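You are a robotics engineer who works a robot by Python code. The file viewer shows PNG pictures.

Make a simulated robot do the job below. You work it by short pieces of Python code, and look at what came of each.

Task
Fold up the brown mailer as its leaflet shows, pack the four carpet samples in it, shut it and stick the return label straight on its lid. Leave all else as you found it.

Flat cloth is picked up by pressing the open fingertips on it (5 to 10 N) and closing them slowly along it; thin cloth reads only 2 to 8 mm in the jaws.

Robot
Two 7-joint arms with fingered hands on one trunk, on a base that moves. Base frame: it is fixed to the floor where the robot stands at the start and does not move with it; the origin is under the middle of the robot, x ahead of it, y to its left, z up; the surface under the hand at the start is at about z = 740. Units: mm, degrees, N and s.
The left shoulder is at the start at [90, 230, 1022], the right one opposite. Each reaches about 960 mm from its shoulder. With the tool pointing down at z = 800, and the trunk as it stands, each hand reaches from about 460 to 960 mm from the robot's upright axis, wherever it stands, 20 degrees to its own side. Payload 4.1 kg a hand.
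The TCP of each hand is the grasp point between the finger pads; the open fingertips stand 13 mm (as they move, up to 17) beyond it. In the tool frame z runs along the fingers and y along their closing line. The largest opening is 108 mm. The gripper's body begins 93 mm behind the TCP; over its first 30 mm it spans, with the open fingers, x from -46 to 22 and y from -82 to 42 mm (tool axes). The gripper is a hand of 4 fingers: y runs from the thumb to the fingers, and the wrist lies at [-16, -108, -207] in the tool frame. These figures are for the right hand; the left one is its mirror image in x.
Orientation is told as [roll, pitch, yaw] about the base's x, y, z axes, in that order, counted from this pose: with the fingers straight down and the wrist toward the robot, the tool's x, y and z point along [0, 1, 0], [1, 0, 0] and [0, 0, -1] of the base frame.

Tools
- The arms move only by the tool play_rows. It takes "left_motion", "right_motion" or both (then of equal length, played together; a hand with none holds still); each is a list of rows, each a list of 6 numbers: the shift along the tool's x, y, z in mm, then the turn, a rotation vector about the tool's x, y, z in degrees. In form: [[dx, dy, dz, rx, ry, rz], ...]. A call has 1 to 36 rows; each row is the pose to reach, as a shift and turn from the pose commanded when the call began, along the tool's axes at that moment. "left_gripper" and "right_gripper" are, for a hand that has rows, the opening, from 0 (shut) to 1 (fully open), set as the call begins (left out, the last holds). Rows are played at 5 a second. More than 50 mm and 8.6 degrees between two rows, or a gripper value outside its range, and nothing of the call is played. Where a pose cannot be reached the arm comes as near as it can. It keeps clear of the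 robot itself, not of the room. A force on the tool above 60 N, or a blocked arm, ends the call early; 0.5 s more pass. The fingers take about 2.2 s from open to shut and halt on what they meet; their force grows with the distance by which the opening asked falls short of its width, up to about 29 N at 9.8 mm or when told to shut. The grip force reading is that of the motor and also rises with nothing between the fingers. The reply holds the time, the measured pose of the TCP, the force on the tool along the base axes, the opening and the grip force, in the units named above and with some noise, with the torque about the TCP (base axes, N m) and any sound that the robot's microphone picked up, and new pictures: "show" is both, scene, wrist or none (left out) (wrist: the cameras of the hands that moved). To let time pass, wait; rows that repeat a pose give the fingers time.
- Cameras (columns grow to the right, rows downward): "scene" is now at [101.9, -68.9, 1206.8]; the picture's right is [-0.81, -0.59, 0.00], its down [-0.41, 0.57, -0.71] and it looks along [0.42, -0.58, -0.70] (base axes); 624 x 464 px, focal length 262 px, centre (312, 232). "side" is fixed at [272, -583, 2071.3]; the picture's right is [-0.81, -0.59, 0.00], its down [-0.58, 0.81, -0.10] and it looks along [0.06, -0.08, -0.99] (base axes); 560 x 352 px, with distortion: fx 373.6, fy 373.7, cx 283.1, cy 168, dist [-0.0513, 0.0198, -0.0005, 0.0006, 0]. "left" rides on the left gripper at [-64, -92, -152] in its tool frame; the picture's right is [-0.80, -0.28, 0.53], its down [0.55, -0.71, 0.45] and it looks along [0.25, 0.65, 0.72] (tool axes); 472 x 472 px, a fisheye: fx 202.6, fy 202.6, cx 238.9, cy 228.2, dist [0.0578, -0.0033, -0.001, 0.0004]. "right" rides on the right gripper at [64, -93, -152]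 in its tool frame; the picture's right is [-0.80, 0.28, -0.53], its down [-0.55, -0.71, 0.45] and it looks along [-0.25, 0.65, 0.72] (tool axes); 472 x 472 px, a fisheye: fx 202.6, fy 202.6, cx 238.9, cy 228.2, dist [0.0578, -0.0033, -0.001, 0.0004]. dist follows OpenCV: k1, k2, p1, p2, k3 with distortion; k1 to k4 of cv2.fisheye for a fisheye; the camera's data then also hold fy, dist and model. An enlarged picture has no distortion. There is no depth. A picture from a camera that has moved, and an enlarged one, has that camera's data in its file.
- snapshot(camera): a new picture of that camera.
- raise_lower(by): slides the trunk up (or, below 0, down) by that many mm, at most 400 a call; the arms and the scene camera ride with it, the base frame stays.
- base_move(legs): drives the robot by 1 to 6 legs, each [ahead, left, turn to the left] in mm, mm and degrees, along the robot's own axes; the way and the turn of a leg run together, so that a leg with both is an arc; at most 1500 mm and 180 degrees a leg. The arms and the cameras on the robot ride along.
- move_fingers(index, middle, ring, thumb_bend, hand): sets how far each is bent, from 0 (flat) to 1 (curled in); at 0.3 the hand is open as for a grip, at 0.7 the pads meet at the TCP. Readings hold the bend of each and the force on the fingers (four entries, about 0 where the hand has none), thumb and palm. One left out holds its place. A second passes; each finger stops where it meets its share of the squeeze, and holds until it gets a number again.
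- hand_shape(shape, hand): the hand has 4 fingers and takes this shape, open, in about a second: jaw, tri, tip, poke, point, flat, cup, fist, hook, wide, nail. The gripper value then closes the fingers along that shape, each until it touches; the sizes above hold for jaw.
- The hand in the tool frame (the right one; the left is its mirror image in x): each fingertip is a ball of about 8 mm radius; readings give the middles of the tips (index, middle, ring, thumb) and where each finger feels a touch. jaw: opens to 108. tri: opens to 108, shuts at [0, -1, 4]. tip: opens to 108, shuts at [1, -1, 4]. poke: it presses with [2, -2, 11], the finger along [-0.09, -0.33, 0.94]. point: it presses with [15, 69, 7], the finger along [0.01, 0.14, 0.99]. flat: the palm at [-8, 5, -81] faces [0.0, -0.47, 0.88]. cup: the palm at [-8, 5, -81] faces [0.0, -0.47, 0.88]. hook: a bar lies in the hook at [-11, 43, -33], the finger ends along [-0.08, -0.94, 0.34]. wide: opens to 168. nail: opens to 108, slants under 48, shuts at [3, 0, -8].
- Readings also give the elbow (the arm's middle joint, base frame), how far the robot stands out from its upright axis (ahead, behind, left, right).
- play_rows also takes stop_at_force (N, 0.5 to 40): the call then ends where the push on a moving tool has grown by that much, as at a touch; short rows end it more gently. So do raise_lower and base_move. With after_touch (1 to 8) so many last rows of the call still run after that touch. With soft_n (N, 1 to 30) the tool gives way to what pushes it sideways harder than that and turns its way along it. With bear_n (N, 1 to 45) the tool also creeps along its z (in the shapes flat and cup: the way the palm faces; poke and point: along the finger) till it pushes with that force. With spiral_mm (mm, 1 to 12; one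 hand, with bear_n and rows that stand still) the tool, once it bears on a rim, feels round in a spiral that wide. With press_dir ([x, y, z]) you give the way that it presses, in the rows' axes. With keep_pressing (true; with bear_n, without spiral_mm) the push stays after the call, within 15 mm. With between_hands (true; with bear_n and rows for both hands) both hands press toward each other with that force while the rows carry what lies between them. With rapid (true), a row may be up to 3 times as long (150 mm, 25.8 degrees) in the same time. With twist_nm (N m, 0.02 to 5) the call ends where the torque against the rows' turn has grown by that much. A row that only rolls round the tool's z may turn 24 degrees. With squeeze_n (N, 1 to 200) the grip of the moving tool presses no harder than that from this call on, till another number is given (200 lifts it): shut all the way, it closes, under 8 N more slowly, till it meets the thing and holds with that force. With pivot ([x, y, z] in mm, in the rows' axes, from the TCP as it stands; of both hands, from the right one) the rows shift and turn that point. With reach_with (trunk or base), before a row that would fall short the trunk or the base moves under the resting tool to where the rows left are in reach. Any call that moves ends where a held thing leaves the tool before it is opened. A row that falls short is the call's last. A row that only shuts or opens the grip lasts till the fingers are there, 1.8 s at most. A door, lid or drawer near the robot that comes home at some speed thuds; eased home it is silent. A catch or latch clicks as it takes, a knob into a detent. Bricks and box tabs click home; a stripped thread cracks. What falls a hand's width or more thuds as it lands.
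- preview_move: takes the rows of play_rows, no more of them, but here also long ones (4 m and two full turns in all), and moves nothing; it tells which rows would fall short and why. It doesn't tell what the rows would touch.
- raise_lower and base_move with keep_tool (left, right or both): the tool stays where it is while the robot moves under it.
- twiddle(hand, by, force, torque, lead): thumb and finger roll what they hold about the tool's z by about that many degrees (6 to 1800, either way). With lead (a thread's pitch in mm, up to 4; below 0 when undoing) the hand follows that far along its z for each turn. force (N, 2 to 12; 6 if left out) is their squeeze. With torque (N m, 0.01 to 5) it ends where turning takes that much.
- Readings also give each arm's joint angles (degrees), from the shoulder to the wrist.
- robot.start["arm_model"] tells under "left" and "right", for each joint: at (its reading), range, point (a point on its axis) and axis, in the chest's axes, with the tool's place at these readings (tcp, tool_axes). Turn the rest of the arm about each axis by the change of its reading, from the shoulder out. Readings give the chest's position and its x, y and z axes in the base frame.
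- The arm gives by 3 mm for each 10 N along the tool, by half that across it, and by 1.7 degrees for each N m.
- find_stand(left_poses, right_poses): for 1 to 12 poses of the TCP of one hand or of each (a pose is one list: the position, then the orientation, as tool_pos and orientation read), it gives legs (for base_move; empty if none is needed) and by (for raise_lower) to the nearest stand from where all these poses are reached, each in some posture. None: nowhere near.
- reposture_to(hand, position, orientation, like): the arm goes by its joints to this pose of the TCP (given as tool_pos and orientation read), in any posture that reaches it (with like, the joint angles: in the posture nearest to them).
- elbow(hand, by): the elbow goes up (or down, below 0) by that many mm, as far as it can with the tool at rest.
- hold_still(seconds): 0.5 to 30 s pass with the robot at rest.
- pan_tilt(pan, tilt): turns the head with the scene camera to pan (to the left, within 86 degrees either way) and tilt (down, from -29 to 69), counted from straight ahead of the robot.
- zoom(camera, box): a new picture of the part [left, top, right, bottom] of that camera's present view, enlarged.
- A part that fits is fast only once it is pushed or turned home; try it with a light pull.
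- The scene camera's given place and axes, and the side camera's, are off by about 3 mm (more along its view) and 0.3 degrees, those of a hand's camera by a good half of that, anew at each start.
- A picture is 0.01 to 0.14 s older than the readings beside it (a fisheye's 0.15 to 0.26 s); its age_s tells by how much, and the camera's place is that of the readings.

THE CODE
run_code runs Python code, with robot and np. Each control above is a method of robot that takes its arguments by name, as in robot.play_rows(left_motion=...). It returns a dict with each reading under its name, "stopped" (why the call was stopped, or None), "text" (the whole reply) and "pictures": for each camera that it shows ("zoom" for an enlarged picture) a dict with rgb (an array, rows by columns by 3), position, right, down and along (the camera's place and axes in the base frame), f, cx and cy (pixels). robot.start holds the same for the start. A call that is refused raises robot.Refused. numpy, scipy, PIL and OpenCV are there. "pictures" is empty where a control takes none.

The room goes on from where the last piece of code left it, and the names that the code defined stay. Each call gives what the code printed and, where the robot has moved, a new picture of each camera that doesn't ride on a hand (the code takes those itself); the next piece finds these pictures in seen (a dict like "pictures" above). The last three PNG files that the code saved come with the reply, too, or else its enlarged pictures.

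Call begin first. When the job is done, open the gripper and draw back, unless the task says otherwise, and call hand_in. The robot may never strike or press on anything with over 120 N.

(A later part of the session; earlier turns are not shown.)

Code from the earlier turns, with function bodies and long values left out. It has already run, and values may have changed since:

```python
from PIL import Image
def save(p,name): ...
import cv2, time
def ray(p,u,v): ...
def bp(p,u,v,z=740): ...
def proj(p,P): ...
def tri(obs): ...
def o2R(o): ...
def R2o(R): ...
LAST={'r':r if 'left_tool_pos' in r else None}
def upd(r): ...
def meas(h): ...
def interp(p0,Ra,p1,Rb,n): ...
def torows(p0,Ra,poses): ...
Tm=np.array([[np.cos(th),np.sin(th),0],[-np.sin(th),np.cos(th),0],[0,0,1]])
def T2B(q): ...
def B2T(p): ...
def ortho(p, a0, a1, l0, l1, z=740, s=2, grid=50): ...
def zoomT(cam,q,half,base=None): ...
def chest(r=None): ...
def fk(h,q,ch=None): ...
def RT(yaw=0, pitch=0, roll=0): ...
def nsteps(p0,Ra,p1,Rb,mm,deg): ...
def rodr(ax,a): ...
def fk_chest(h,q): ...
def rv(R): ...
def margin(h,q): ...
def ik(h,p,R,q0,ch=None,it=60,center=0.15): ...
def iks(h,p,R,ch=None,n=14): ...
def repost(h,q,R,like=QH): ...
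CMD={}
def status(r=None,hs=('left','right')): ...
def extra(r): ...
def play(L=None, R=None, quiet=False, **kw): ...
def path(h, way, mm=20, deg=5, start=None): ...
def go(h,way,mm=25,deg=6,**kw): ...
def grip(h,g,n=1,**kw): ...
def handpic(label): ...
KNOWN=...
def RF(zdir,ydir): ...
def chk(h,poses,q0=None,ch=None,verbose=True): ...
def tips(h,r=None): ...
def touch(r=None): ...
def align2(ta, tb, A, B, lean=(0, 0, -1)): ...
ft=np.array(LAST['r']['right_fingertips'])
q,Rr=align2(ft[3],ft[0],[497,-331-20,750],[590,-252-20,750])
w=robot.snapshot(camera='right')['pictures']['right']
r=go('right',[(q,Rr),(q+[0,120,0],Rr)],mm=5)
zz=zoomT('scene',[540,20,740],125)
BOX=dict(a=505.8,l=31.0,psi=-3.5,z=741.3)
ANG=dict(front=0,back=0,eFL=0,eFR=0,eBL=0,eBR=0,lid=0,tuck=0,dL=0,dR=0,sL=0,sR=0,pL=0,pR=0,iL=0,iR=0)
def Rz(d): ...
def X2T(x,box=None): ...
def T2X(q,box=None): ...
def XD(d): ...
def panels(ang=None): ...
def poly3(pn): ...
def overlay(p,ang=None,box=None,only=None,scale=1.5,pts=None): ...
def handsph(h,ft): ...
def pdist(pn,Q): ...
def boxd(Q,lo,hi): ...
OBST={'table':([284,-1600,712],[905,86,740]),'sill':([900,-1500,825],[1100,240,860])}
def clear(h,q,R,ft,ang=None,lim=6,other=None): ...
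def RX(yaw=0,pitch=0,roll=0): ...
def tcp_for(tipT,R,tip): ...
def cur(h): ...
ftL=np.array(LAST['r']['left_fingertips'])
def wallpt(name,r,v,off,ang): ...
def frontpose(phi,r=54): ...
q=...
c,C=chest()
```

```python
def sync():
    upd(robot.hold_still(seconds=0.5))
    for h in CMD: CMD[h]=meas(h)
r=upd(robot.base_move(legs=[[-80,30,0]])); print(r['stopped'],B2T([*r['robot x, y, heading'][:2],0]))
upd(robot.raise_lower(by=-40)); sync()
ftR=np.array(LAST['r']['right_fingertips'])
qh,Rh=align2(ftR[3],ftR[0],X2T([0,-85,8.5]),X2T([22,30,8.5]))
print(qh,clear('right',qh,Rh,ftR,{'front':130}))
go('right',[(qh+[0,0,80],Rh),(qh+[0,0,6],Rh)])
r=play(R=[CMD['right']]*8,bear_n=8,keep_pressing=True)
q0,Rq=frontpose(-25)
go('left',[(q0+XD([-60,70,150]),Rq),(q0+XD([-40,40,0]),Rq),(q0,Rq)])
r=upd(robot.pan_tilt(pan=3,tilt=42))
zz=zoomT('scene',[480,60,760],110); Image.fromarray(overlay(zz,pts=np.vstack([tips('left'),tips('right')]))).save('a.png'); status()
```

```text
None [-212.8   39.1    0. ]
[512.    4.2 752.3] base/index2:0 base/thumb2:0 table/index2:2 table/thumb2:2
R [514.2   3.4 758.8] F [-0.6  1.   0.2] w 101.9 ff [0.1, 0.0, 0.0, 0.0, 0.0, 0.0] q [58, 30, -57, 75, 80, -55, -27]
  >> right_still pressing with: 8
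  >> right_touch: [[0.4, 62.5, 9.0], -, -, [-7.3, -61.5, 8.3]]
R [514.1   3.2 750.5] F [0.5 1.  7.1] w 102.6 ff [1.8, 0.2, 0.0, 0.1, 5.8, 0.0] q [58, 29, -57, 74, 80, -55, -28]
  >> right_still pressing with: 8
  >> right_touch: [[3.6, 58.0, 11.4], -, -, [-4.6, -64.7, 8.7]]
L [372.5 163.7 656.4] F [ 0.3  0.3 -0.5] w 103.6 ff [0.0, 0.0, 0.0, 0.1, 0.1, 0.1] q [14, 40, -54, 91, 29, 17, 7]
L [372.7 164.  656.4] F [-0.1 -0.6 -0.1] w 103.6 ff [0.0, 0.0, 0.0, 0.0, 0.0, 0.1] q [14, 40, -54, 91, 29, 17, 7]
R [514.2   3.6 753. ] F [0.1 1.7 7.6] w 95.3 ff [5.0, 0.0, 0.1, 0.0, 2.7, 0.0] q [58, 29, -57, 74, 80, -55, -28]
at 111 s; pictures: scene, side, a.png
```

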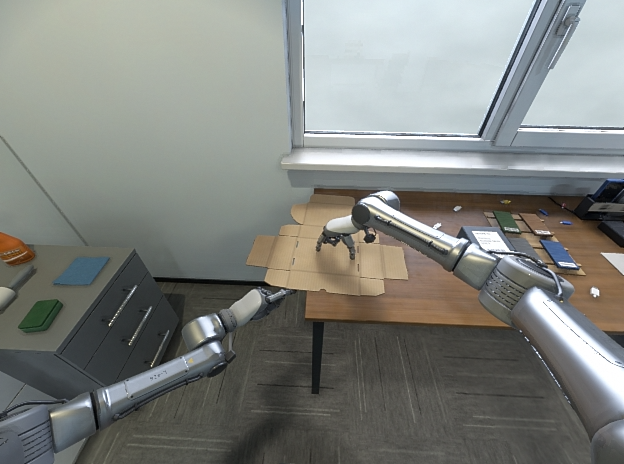

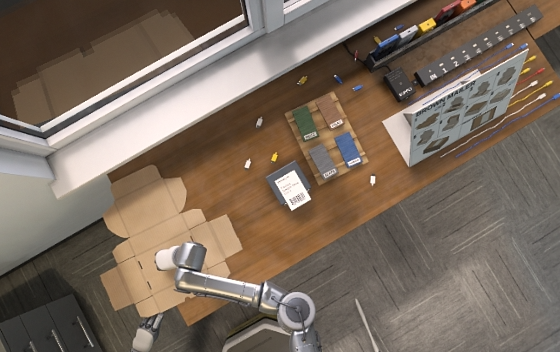

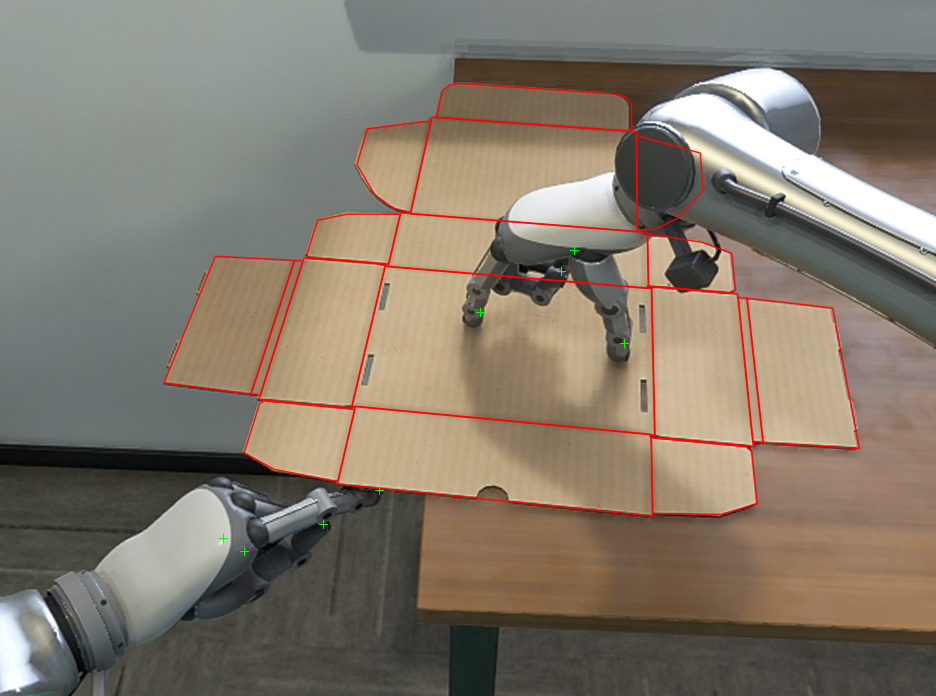

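```python
for seg in ([-10,0,10,20,30],[40,50,60],[70,80,90]):
    r=go('left',[frontpose(p) for p in seg],mm=6,deg=3)
zz=zoomT('scene',[480,60,760],110); Image.fromarray(overlay(zz,{'front':90},pts=np.vstack([tips('left')[:1],tips('right')[[0,3]]]))).save('a.png'); status()
```

```text
>> left_touch: [[-11.3, 71.7, -10.7], -, -, -]
  >> right_still pressing with: 8
  >> right_touch: [[1.6, 57.8, 11.4], -, -, [-4.6, -64.2, 8.9]]
L [362.3 161.5 705.7] F [-2.1  1.3 -2.8] w 103.6 ff [4.0, 0.1, 0.0, 0.0, 0.0, 0.0] q [7, 39, -45, 102, 26, 6, 6]
  >> left_touch: [[-10.8, 74.6, -3.5], -, -, -]
  >> right_still pressing with: 8
  >> right_touch: [[3.0, 57.5, 11.8], -, -, [-4.4, -65.3, 9.3]]
L [372.3 162.5 733.8] F [-3.2  1.7 -2.6] w 103.6 ff [4.5, 0.1, 0.0, 0.0, 0.0, 0.1] q [6, 37, -38, 110, 23, -11, 9]
  >> left_touch: [[-11.7, 75.0, -2.5], -, -, -]
  >> right_still pressing with: 8
  >> right_touch: [[2.7, 57.8, 11.7], -, -, [-3.9, -65.8, 8.3]]
L [391.7 165.4 758.3] F [-2.8  1.3 -1.4] w 0.1 ff [4.2, 0.0, 0.0, 0.0, 0.0, 0.0] q [11, 35, -36, 114, 22, -31, 14]
L [391.7 165.4 758.3] F [-2.8  1.3 -1.4] w 0.1 ff [4.2, 0.0, 0.0, 0.0, 0.0, 0.0] q [11, 35, -36, 114, 22, -31, 14]
R [513.8   3.5 756.9] F [ 4.4 -0.5  6.5] w 94.7 ff [4.0, 0.0, 0.0, 0.0, 3.2, 0.1] q [58, 29, -56, 74, 80, -55, -27]
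at 120 s; pictures: scene, side, a.png
```

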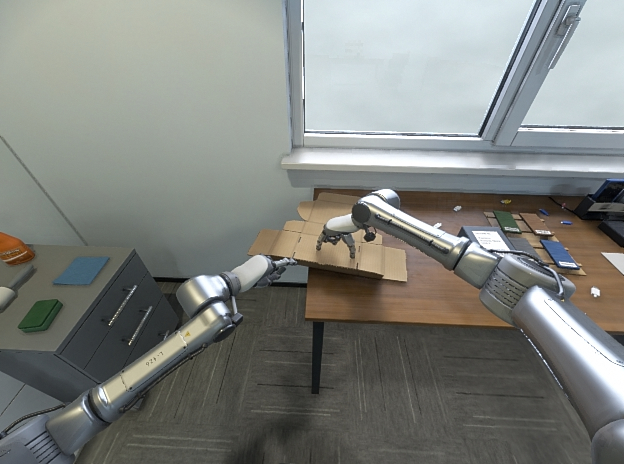

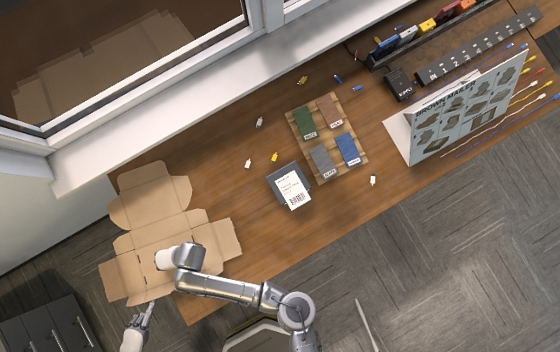

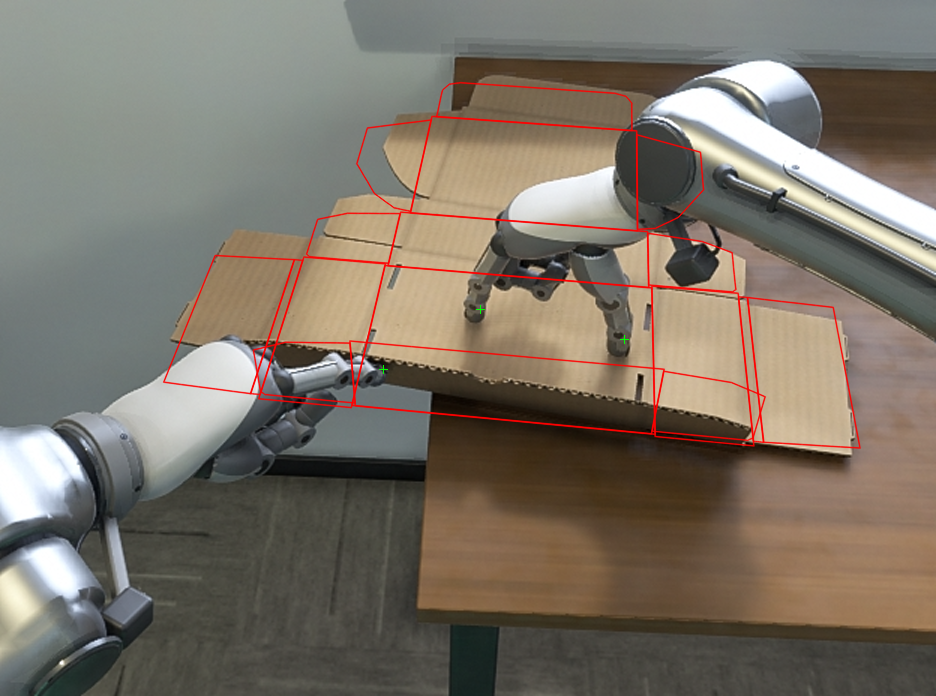

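```python
za=zz
q,Rq=frontpose(90)
go('left',[(q+XD([-45,20,-10]),Rq),(q+XD([-90,120,60]),Rq)],mm=10)
zz=zoomT('scene',[480,60,760],110); save(zz,'a.png')
zs=zoomT('side',[520,40,760],95); save(zs,'b.png'); status()
```

```text
>> right_still pressing with: 8
  >> right_touch: [[3.0, 57.5, 11.2], -, -, [-3.2, -63.1, 9.0]]
L [310.6 287.6 816.4] F [-0.7 -0.9  0.2] w 0.1 ff [0.0, 0.1, 0.1, 0.0, 0.0, 0.1] q [-3, 58, -26, 130, 31, -23, 18]
L [310.6 287.6 816.4] F [-0.7 -0.9  0.2] w 0.1 ff [0.0, 0.1, 0.1, 0.0, 0.0, 0.1] q [-3, 58, -26, 130, 31, -23, 18]
R [514.9   2.7 754.2] F [ 0.8 -1.2  8.2] w 94.4 ff [4.3, 0.0, 0.0, 0.0, 2.9, 0.0] q [58, 29, -56, 74, 80, -55, -28]
at 127 s; pictures: scene, side, a.png, b.png
```

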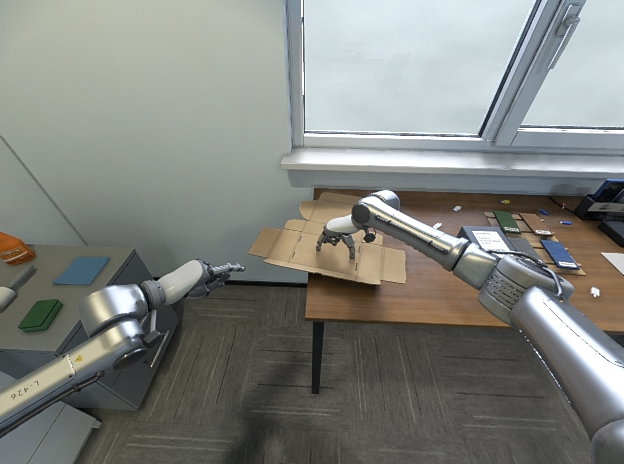

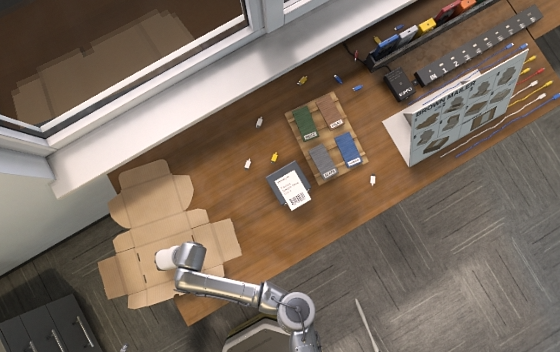

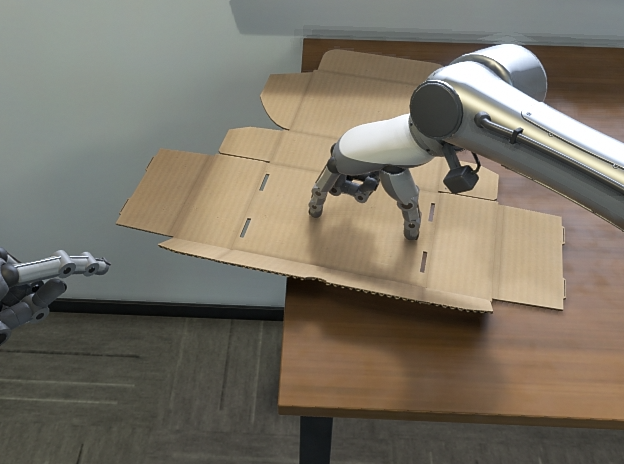

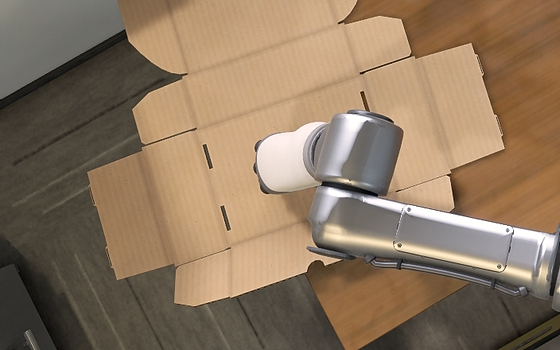

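```python
from scipy.optimize import least_squares
SL={'FL':('base',-39,101.5),'BL':('base',39,101.5),'FR':('base',-39,-101.5),'BR':('base',39,-101.5)}
def fit(obs,free,apply=True,ang=None):
    # obs: (pic,(panel,u,v),(px,py)); free: names among BOX and ANG
    A0=dict(ANG); A0.update(ang or {})
    def unpack(x):
        b=dict(BOX);A=dict(A0)
        for k,v in zip(free,x): (b if k in b else A)[k]=v
        return b,A
    def res(x):
        b,A=unpack(x);P=panels(A);out=[]
        for p,(nm,u,v),px in obs:
            o,uu,vv,n,_=P[nm]; out+=list(proj(p,X2T(o+uu*u+vv*v,b)@Tm)[0]-px)
        return out
    s=least_squares(res,[BOX[k] if k in BOX else A0[k] for k in free]); b,A=unpack(s.x)
    print({k:round(float(v),1) for k,v in zip(free,s.x)},'res',np.round(s.fun).astype(int).tolist())
    if apply: BOX.update(b);ANG.update(A)
    return b,A
fit([(zs,SL['FL'],(225.5,218)),(zs,SL['BL'],(208,157)),(zs,SL['BR'],(364.5,103)),(zs,('eFL',69,50),(174.5,303))],['a','l','psi','front'],apply=False,ang={'front':40})
fit([(zz,SL['FL'],(245,227)),(zz,SL['BL'],(264,182)),(zz,SL['BR'],(432,212)),(zz,SL['FR'],(423.5,261)),(zz,('eFL',69,50),(158.5,245)),(zz,('front',68,0),(318,283))][:5],['a','l','psi','front'],ang={'front':40})
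fit([(za,SL['BL'],(394/1.5,276/1.5)),(za,SL['BR'],(648/1.5,317/1.5)),(za,SL['FR'],(639/1.5,388/1.5)),(za,('eFR',69,50),(751/1.5,432/1.5)),(za,('front',68,0),(487/1.5,380/1.5))],['a','l','psi','z','front'],apply=False,ang={'front':60})
Image.fromarray(overlay(zz)).save('a.png');Image.fromarray(overlay(zs)).save('b.png')
```

```text
{'a': 528.4, 'l': 27.8, 'psi': -10.0, 'front': 40.9} res [0, 0, 0, 0, 0, 0, 0, 0]
{'a': 520.1, 'l': 31.0, 'psi': -10.8, 'front': 38.6} res [1, 1, 1, 0, 0, -1, 0, 0, -1, 0]
{'a': 518.0, 'l': 30.1, 'psi': -9.0, 'z': 742.3, 'front': 62.5} res [1, 0, 0, -1, 0, 1, 0, -1, 0, 0]
at 127 s; pictures: a.png, b.png
```

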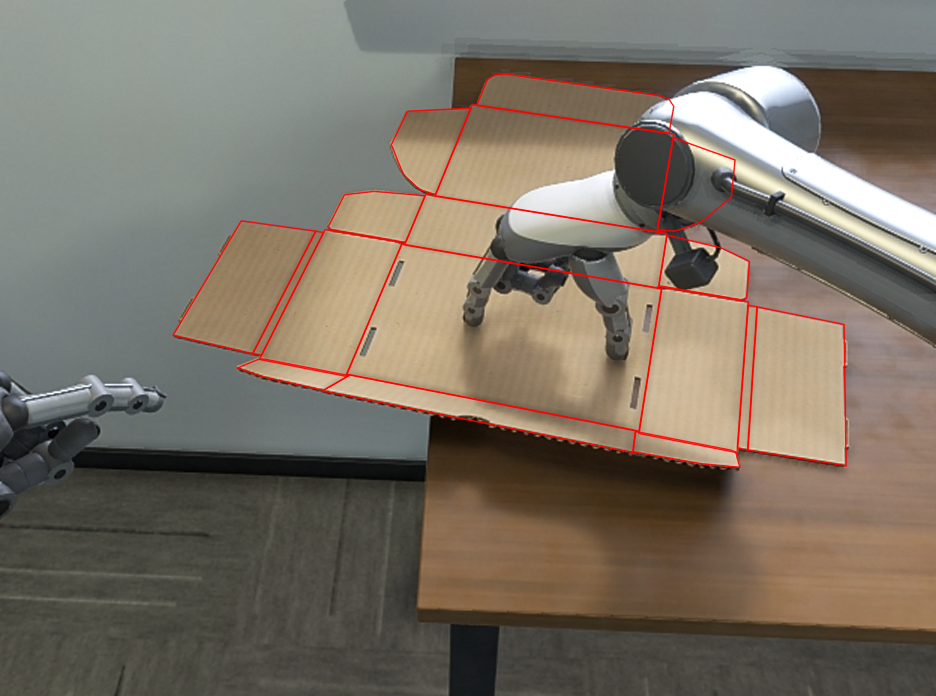

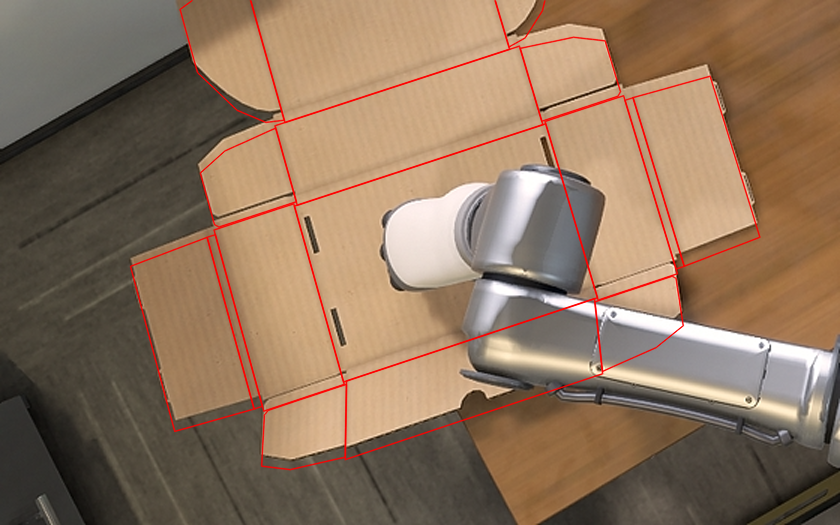

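```python
w=robot.snapshot(camera='right')['pictures']['right']
Image.fromarray(overlay(w,scale=2,pts=tips('right')[[0,3]])).save('a.png')
Image.fromarray(ortho(w,400,680,-140,200,742.6,s=3)).save('b.png')
print([X2T([v[1],v[2],0]) for v in SL.values()])
```

```text
[array([500.8, 138. , 741.3]), array([577.4, 123.4, 741.3]), array([462.8, -61.4, 741.3]), array([539.4, -76. , 741.3])]
at 129 s; pictures: a.png, b.png
```

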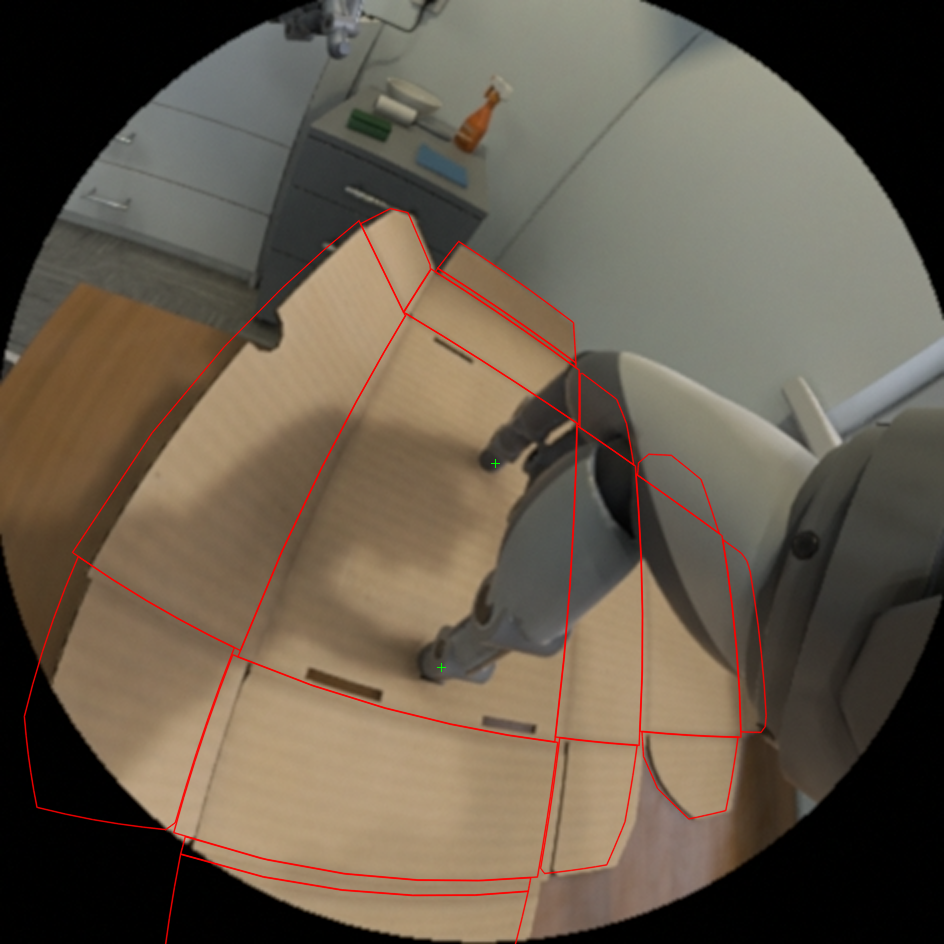

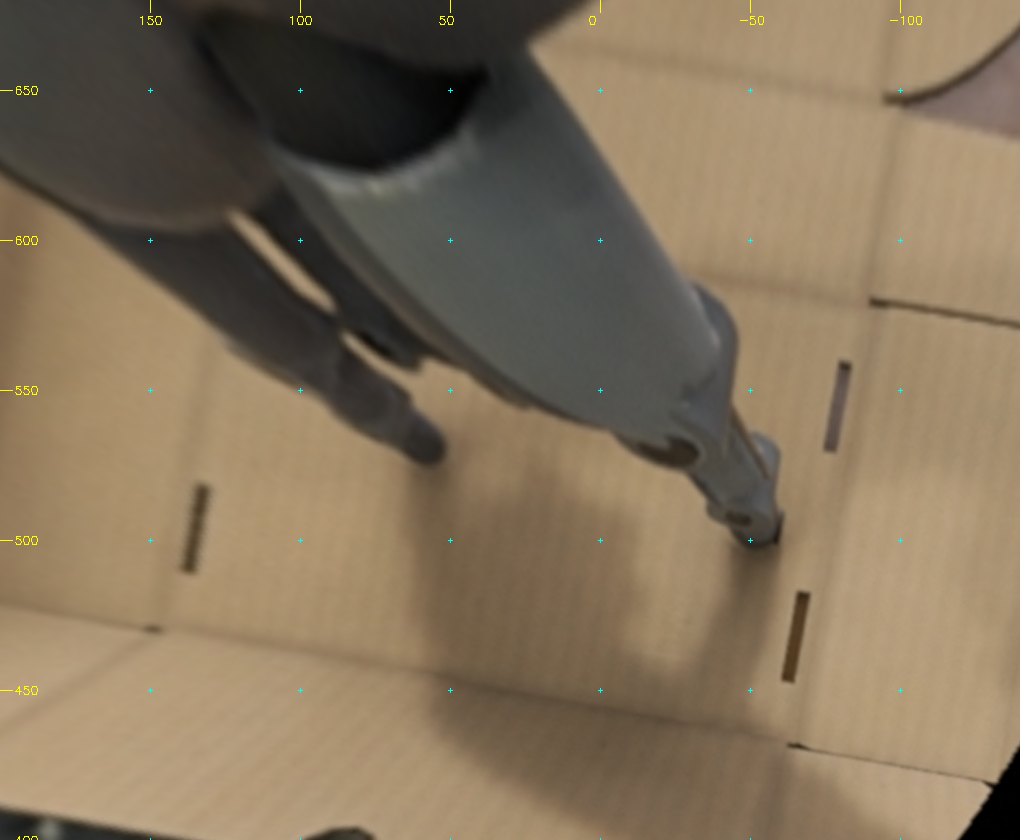

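```python
CORR={'scene':np.array([4.5,-3.5,0]),'side':np.array([-3.8,-0.3,0])}
def fix(p,cam):
    p=dict(p)
    if cam in CORR: p['position']=np.array(p['position'])+T2B(CORR[cam])
    return p
def snap(cam): return fix(robot.snapshot(camera=cam)['pictures'][cam],cam)
def zoomT(cam,q,half):
    base=snap(cam); u,v=proj(base,T2B(q))[0]; h,w=base['rgb'].shape[:2]
    hw=half; hh=half*h/w
    u=min(max(u,hw),w-hw); v=min(max(v,hh),h-hh)
    return fix(robot.zoom(camera=cam,box=[int(u-hw),int(v-hh),int(u+hw),int(v+hh)])['pictures']['zoom'],cam)
def look(ang=None,half=95,side=True,ov=True,c=(0,0,40),sh=75):
    global zz,zs
    pts=np.vstack([tips('left')[[0,3]],tips('right')[[0,3]]])
    zz=zoomT('scene',X2T(c),half); Image.fromarray(overlay(zz,ang,pts=pts,only=None if ov else ['base'])).save('a.png')
    if side: zs=zoomT('side',X2T(c),sh); Image.fromarray(overlay(zs,ang,pts=pts,only=None if ov else ['base'])).save('b.png')
BOX['a']+=4.5;BOX['l']-=3.5
KNOWN|={'right_still pressing with','left_still pressing with','left_touch','right_touch'}
q=B2T(meas('right')[0]); CMD['right']=(meas('right')[0],CMD['right'][1])
go('right',(q+[0,0,25],None),mm=10)
grip('right',1.0,2); ftR=np.array(LAST['r']['right_fingertips']);print(ftR)
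qh,Rh=align2(ftR[3],ftR[0],X2T([-25,-78,8.5]),X2T([-22,40,8.5]))
print(qh,clear('right',qh,Rh,ftR,{'front':120}))
go('right',[(qh+[0,0,25],Rh),(qh+[0,0,4],Rh)],mm=10)
r=play(R=[CMD['right']]*10,bear_n=20,keep_pressing=True)
def frontpose(phi,r=54,Y=50):
    pit=np.interp(phi,[0,40,90,130],[-48,-44,-32,-18]); R=RX(np.interp(phi,[0,90],[-30,-25]),pit)
    return tcp_for(wallpt('front',r,Y,-9.3,{'front':phi}),R,ftL[0]),R
for phi in(25,40,60,90,115):
    q,R=frontpose(phi); print(phi,q,clear('left',q,R,ftL,{'front':max(phi,40)},other=cur('right')))
chk('left',path('left',[frontpose(p) for p in(25,60,90,115)]));
```

```text
R [513.8   3.1 774.9] F [ 0.4  0.6 -0.3] w 99.9 ff [0.0, 0.0, 0.0, 0.0, 0.1, 0.0] q [59, 30, -56, 76, 80, -57, -26]
R [513.8   3.1 774.6] F [ 0.1 -0.2 -0.6] w 100.0 ff [0.0, 0.1, 0.0, 0.0, 0.0, 0.1] q [59, 30, -56, 76, 80, -57, -26]
[[  0.6  60.8   2.5]
 [ -9.8  -4.  -50.8]
 [-26.6  -8.6 -59.4]
 [ -7.4 -61.1   2.2]]
[494.7  14.3 752.2] base/index2:0 base/thumb2:0 front/index1:2 front/thumb1:3 front/thumb2:4 table/index2:2 table/thumb2:2
R [493.   15.4 751.9] F [0.7 0.3 3.1] w 100.1 ff [1.2, 0.1, 0.0, 0.0, 1.9, 0.0] q [57, 29, -57, 78, 78, -56, -26]
R [495.1  16.5 751.7] F [-1.5 -0.3 18. ] w 97.9 ff [9.2, 0.0, 0.1, 0.1, 9.0, 0.0] q [57, 29, -57, 77, 78, -56, -26]
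25 [381.6 141.7 705.3] 
40 [385.4 141.1 719.7] front/index2:-2
60 [393.5 140.6 738.5] front/index2:0
90 [413.4 137.9 757.4] front/index2:1
115 [432.5 136.4 765.6] front/index2:0
left min margin 16 max err 0.0 end q [ 24.  34. -42. 108.  20. -43.  25.] elbow [ 33. 464. 856.] wrist [295. 256. 913.]
at 136 s; pictures: scene, side
```

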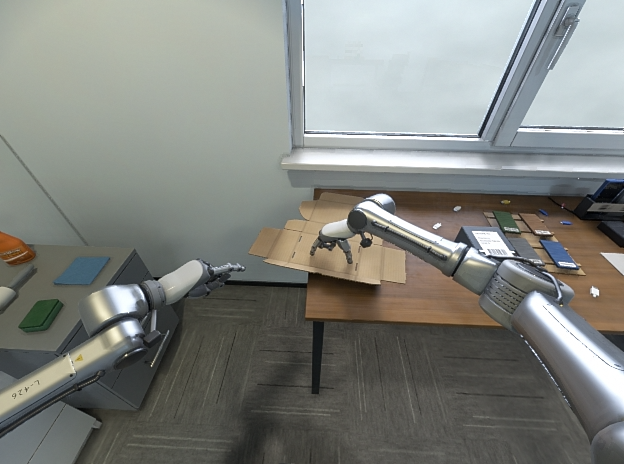

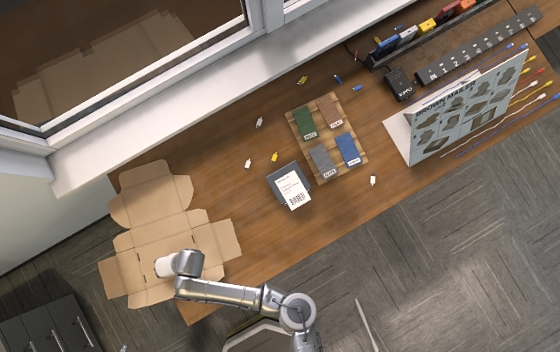

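```python
q,Rq=frontpose(35)
go('left',[(q+XD([-50,20,10]),Rq),(q+XD([-20,0,0]),Rq)],mm=15)
for seg in ([35,45,60],[70,80,90],[100,107,113]):
    r=go('left',[frontpose(p) for p in seg],mm=5,deg=3)
za=zoomT('scene',X2T([0,0,40]),95); Image.fromarray(overlay(za,{'front':113})).save('c.png')
q,Rq=frontpose(113)
go('left',[(q+XD([-45,10,5]),Rq),(q+XD([-100,90,50]),Rq)],mm=10)
look({'front':90}); status()
```

```text
L [365.8 144.  713.8] F [ 0.2 -0.1  0.5] w 0.1 ff [0.0, 0.1, 0.0, 0.0, 0.1, 0.0] q [2, 29, -36, 107, 20, -9, 5]
L [393.7 141.1 737.6] F [-1.4  0.7 -2.3] w 103.6 ff [3.1, 0.1, 0.0, 0.1, 0.1, 0.1] q [7, 28, -34, 109, 19, -21, 8]
L [412.6 138.5 755.9] F [-5.   0.5 -1.4] w 0.0 ff [4.1, 0.1, 0.1, 0.0, 0.0, 0.0] q [12, 27, -33, 111, 19, -35, 11]
L [431.1 138.4 766.2] F [-3.3  1.3  0.3] w 103.8 ff [3.7, 0.1, 0.0, 0.0, 0.0, 0.0] q [19, 28, -34, 110, 22, -46, 14]
L [349.5 243.2 816.1] F [-0.4 -0.2 -0.8] w 103.8 ff [0.1, 0.1, 0.0, 0.0, 0.0, 0.0] q [7, 45, -26, 129, 32, -46, 15]
L [349.5 243.2 816.1] F [-0.4 -0.2 -0.8] w 103.8 ff [0.1, 0.1, 0.0, 0.0, 0.0, 0.0] q [7, 45, -26, 129, 32, -46, 15]
R [495.6  16.5 752.1] F [ 0.2 -0.8 19.7] w 98.4 ff [10.3, 0.0, 0.1, 0.0, 9.7, 0.1] q [57, 29, -57, 77, 78, -55, -26]
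at 153 s; pictures: scene, side, c.png, a.png, b.png
```

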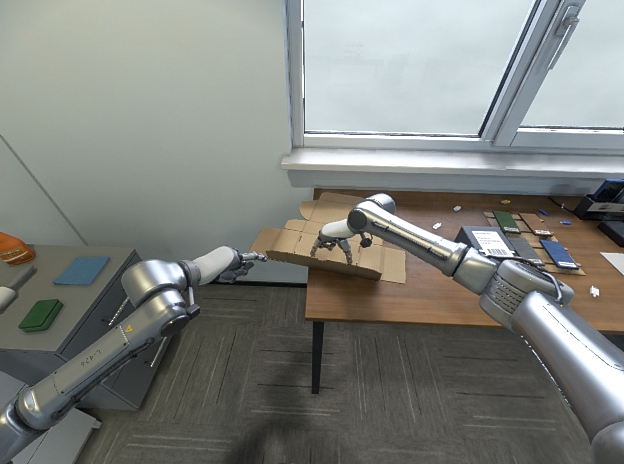

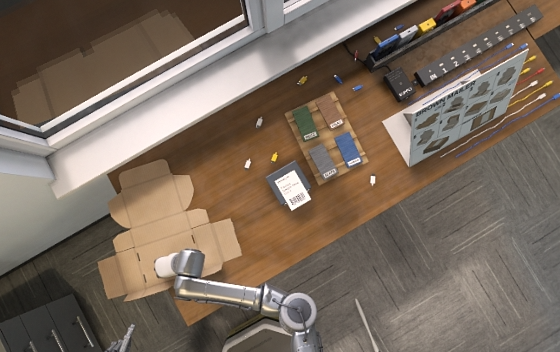

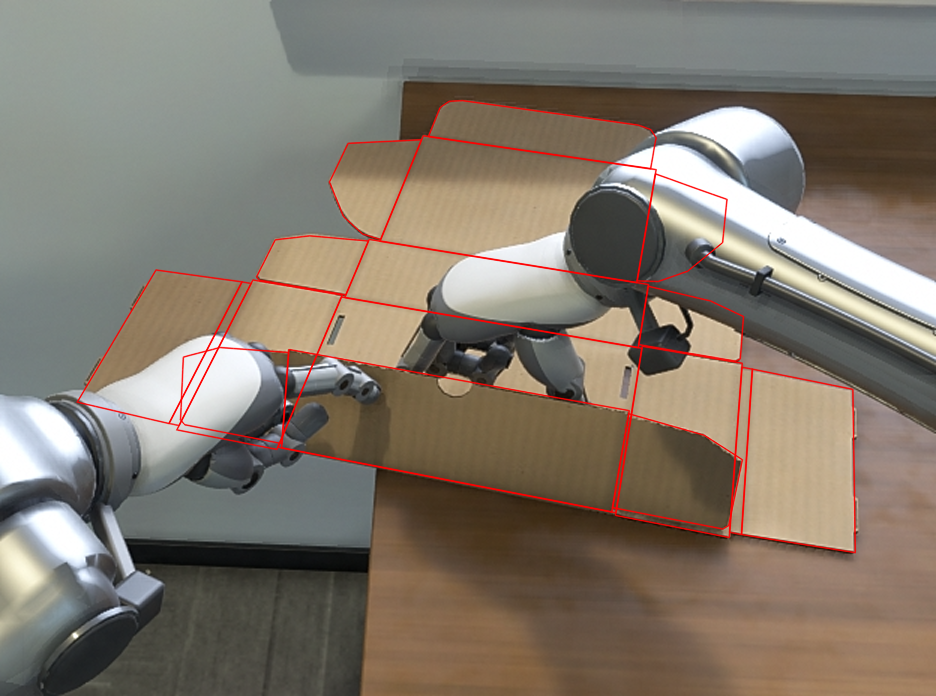

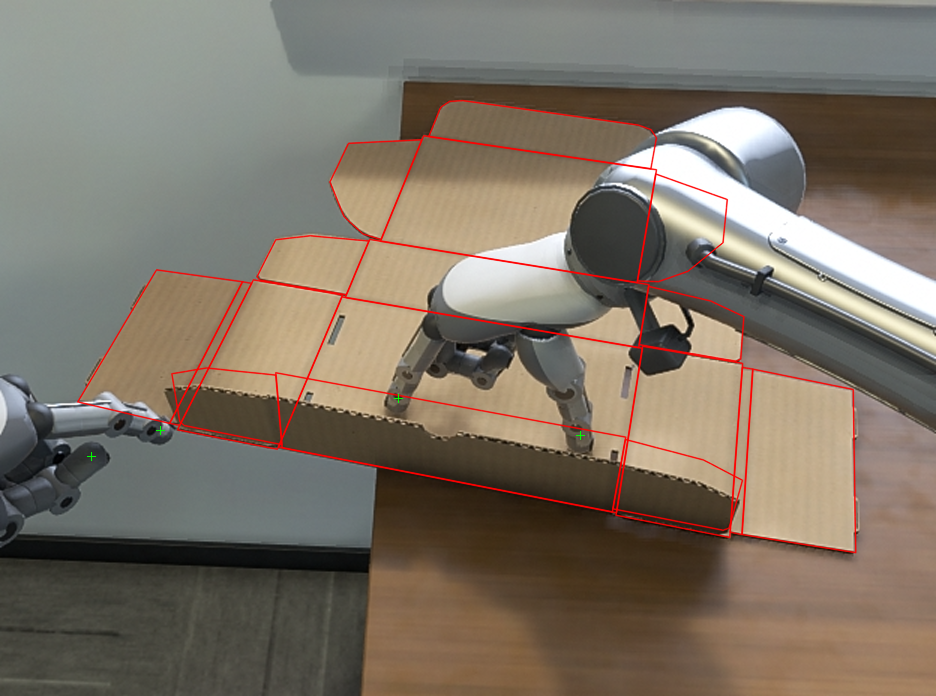

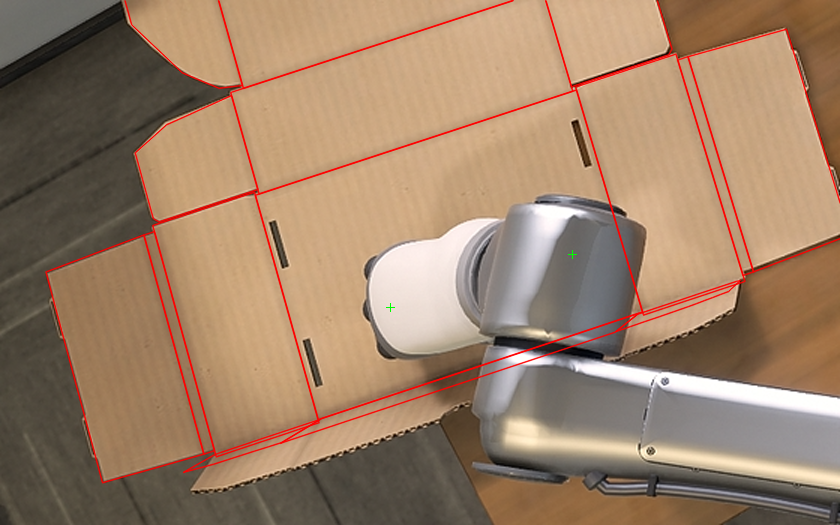

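```python
def s15(*p): return (np.array(p)+0.5)/1.5-0.5
fit([(zs,('eFL',69,50),s15(191,489))],['front']);fit([(zz,('eFL',69,50),s15(164,390))],['front'])
upd(robot.hold_still(seconds=20))
look(side=False)
```

```text
{'front': 76.6} res [-1, 1]
{'front': 74.8} res [0, 0]
at 175 s; pictures: scene, side, a.png
```

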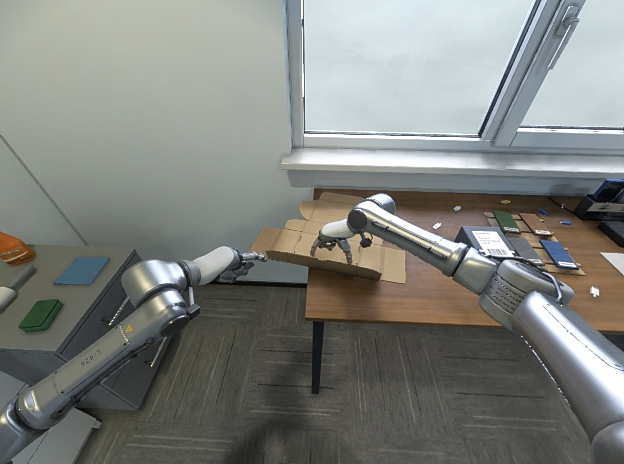

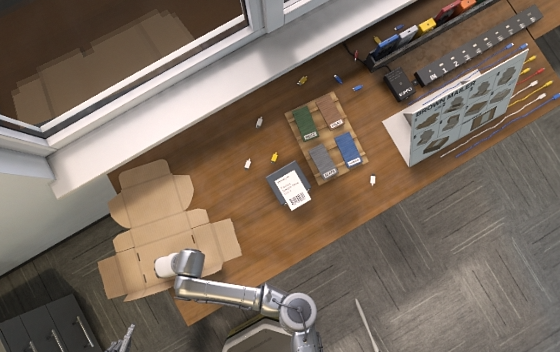

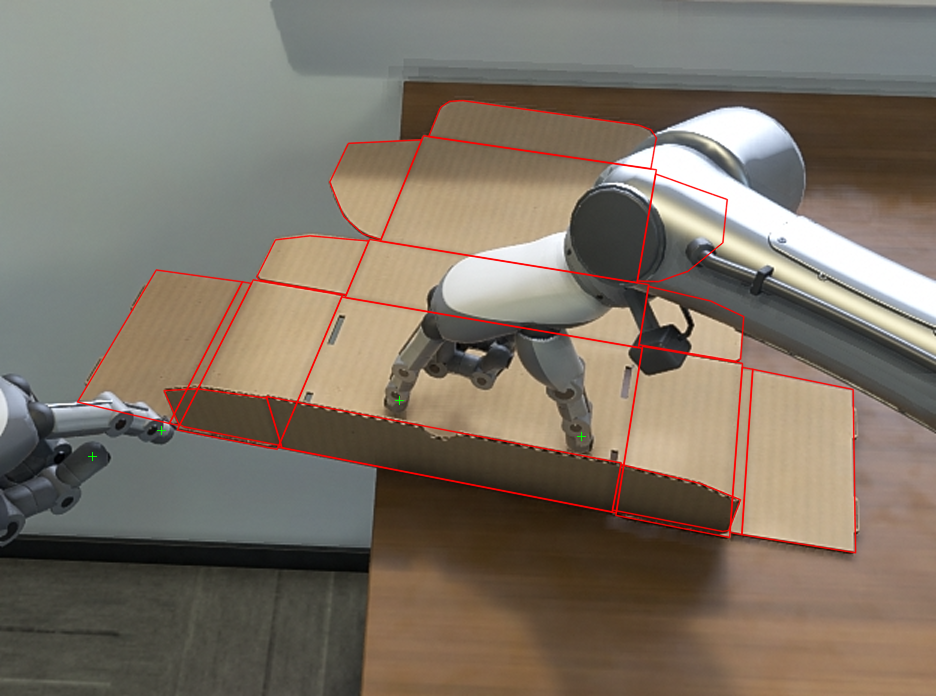

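```python
def hold(A,B,n=20,lean=(0,0,-1),up=25,h='right',ang=None,lift=True):
    if lift:
        q=B2T(meas(h)[0]); CMD[h]=(meas(h)[0],CMD[h][1]); go(h,(q+[0,0,up],None),mm=10,quiet=True)
    ft=np.array(LAST['r'][h+'_fingertips'])
    qh,Rh=align2(ft[3],ft[0],X2T([*A,8.5]),X2T([*B,8.5]),XD(lean))
    print('hold',qh,clear(h,qh,Rh,ft,ang))
    go(h,[(qh+[0,0,up],Rh),(qh+[0,0,4],Rh)],mm=10,quiet=True)
    r=play(**{h[0].upper():[CMD[h]]*10},bear_n=n,keep_pressing=True); CMD[h]=(CMD[h][0],Rh)
hold((0,-78),(3,40),ang={'front':132})
for phi in(115,131):
    q,R=frontpose(phi); print(phi,q,clear('left',q,R,ftL,{'front':max(phi,40)},other=cur('right')))
q,Rq=frontpose(70)
go('left',[(q+XD([-30,10,10]),Rq)],mm=15)
for seg in ([70,80,90,100,113,122,131],):
    r=go('left',[frontpose(p) for p in seg],mm=5,deg=3)
za=zoomT('scene',X2T([0,0,40]),95); Image.fromarray(overlay(za,{'front':131})).save('c.png')
q,Rq=frontpose(131)
go('left',[frontpose(115),frontpose(95),(q+XD([-70,10,15]),Rq),(q+XD([-130,110,50]),Rq)],mm=10)
look({'front':90}); status()
```

```text
!! off target right [-1.2 -0.  -9.2]
hold [519.4   8.6 752.3] base/index2:0 base/thumb2:0 table/index2:2 table/thumb2:2
  !! off target right [ 0.3 -0.5 -5.3]
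R [519.7   8.1 750.5] F [-3.6 -2.2 20.5] w 103.7 ff [7.2, 0.0, 0.0, 0.0, 12.6, 0.0] q [59, 26, -55, 69, 81, -57, -32]
115 [432.5 136.4 765.6] front/index2:0
131 [444.4 135.2 765.5] front/index2:0
L [372.2 155.7 756.1] F [-0.8 -0.3 -0.6] w 103.8 ff [0.0, 0.0, 0.0, 0.0, 0.0, 0.1] q [4, 29, -31, 116, 20, -28, 7]
L [444.  135.  765.7] F [-4.2  1.2  1.9] w 103.8 ff [4.2, 0.1, 0.0, 0.0, 0.0, 0.0] q [23, 26, -34, 107, 26, -54, 12]
L [336.2 269.3 813.9] F [ 1.1 -0.2  0.3] w 0.1 ff [0.1, 0.0, 0.1, 0.0, 0.0, 0.0] q [7, 46, -22, 130, 38, -54, 12]
L [336.2 269.3 813.9] F [ 1.1 -0.2  0.3] w 0.1 ff [0.1, 0.0, 0.1, 0.0, 0.0, 0.0] q [7, 46, -22, 130, 38, -54, 12]
R [520.2   8.9 751.6] F [-0.5 -0.3 20.8] w 100.9 ff [9.1, 0.0, 0.1, 0.0, 11.4, 0.1] q [59, 26, -55, 69, 81, -57, -33]
at 194 s; pictures: scene, side, c.png, a.png, b.png
```

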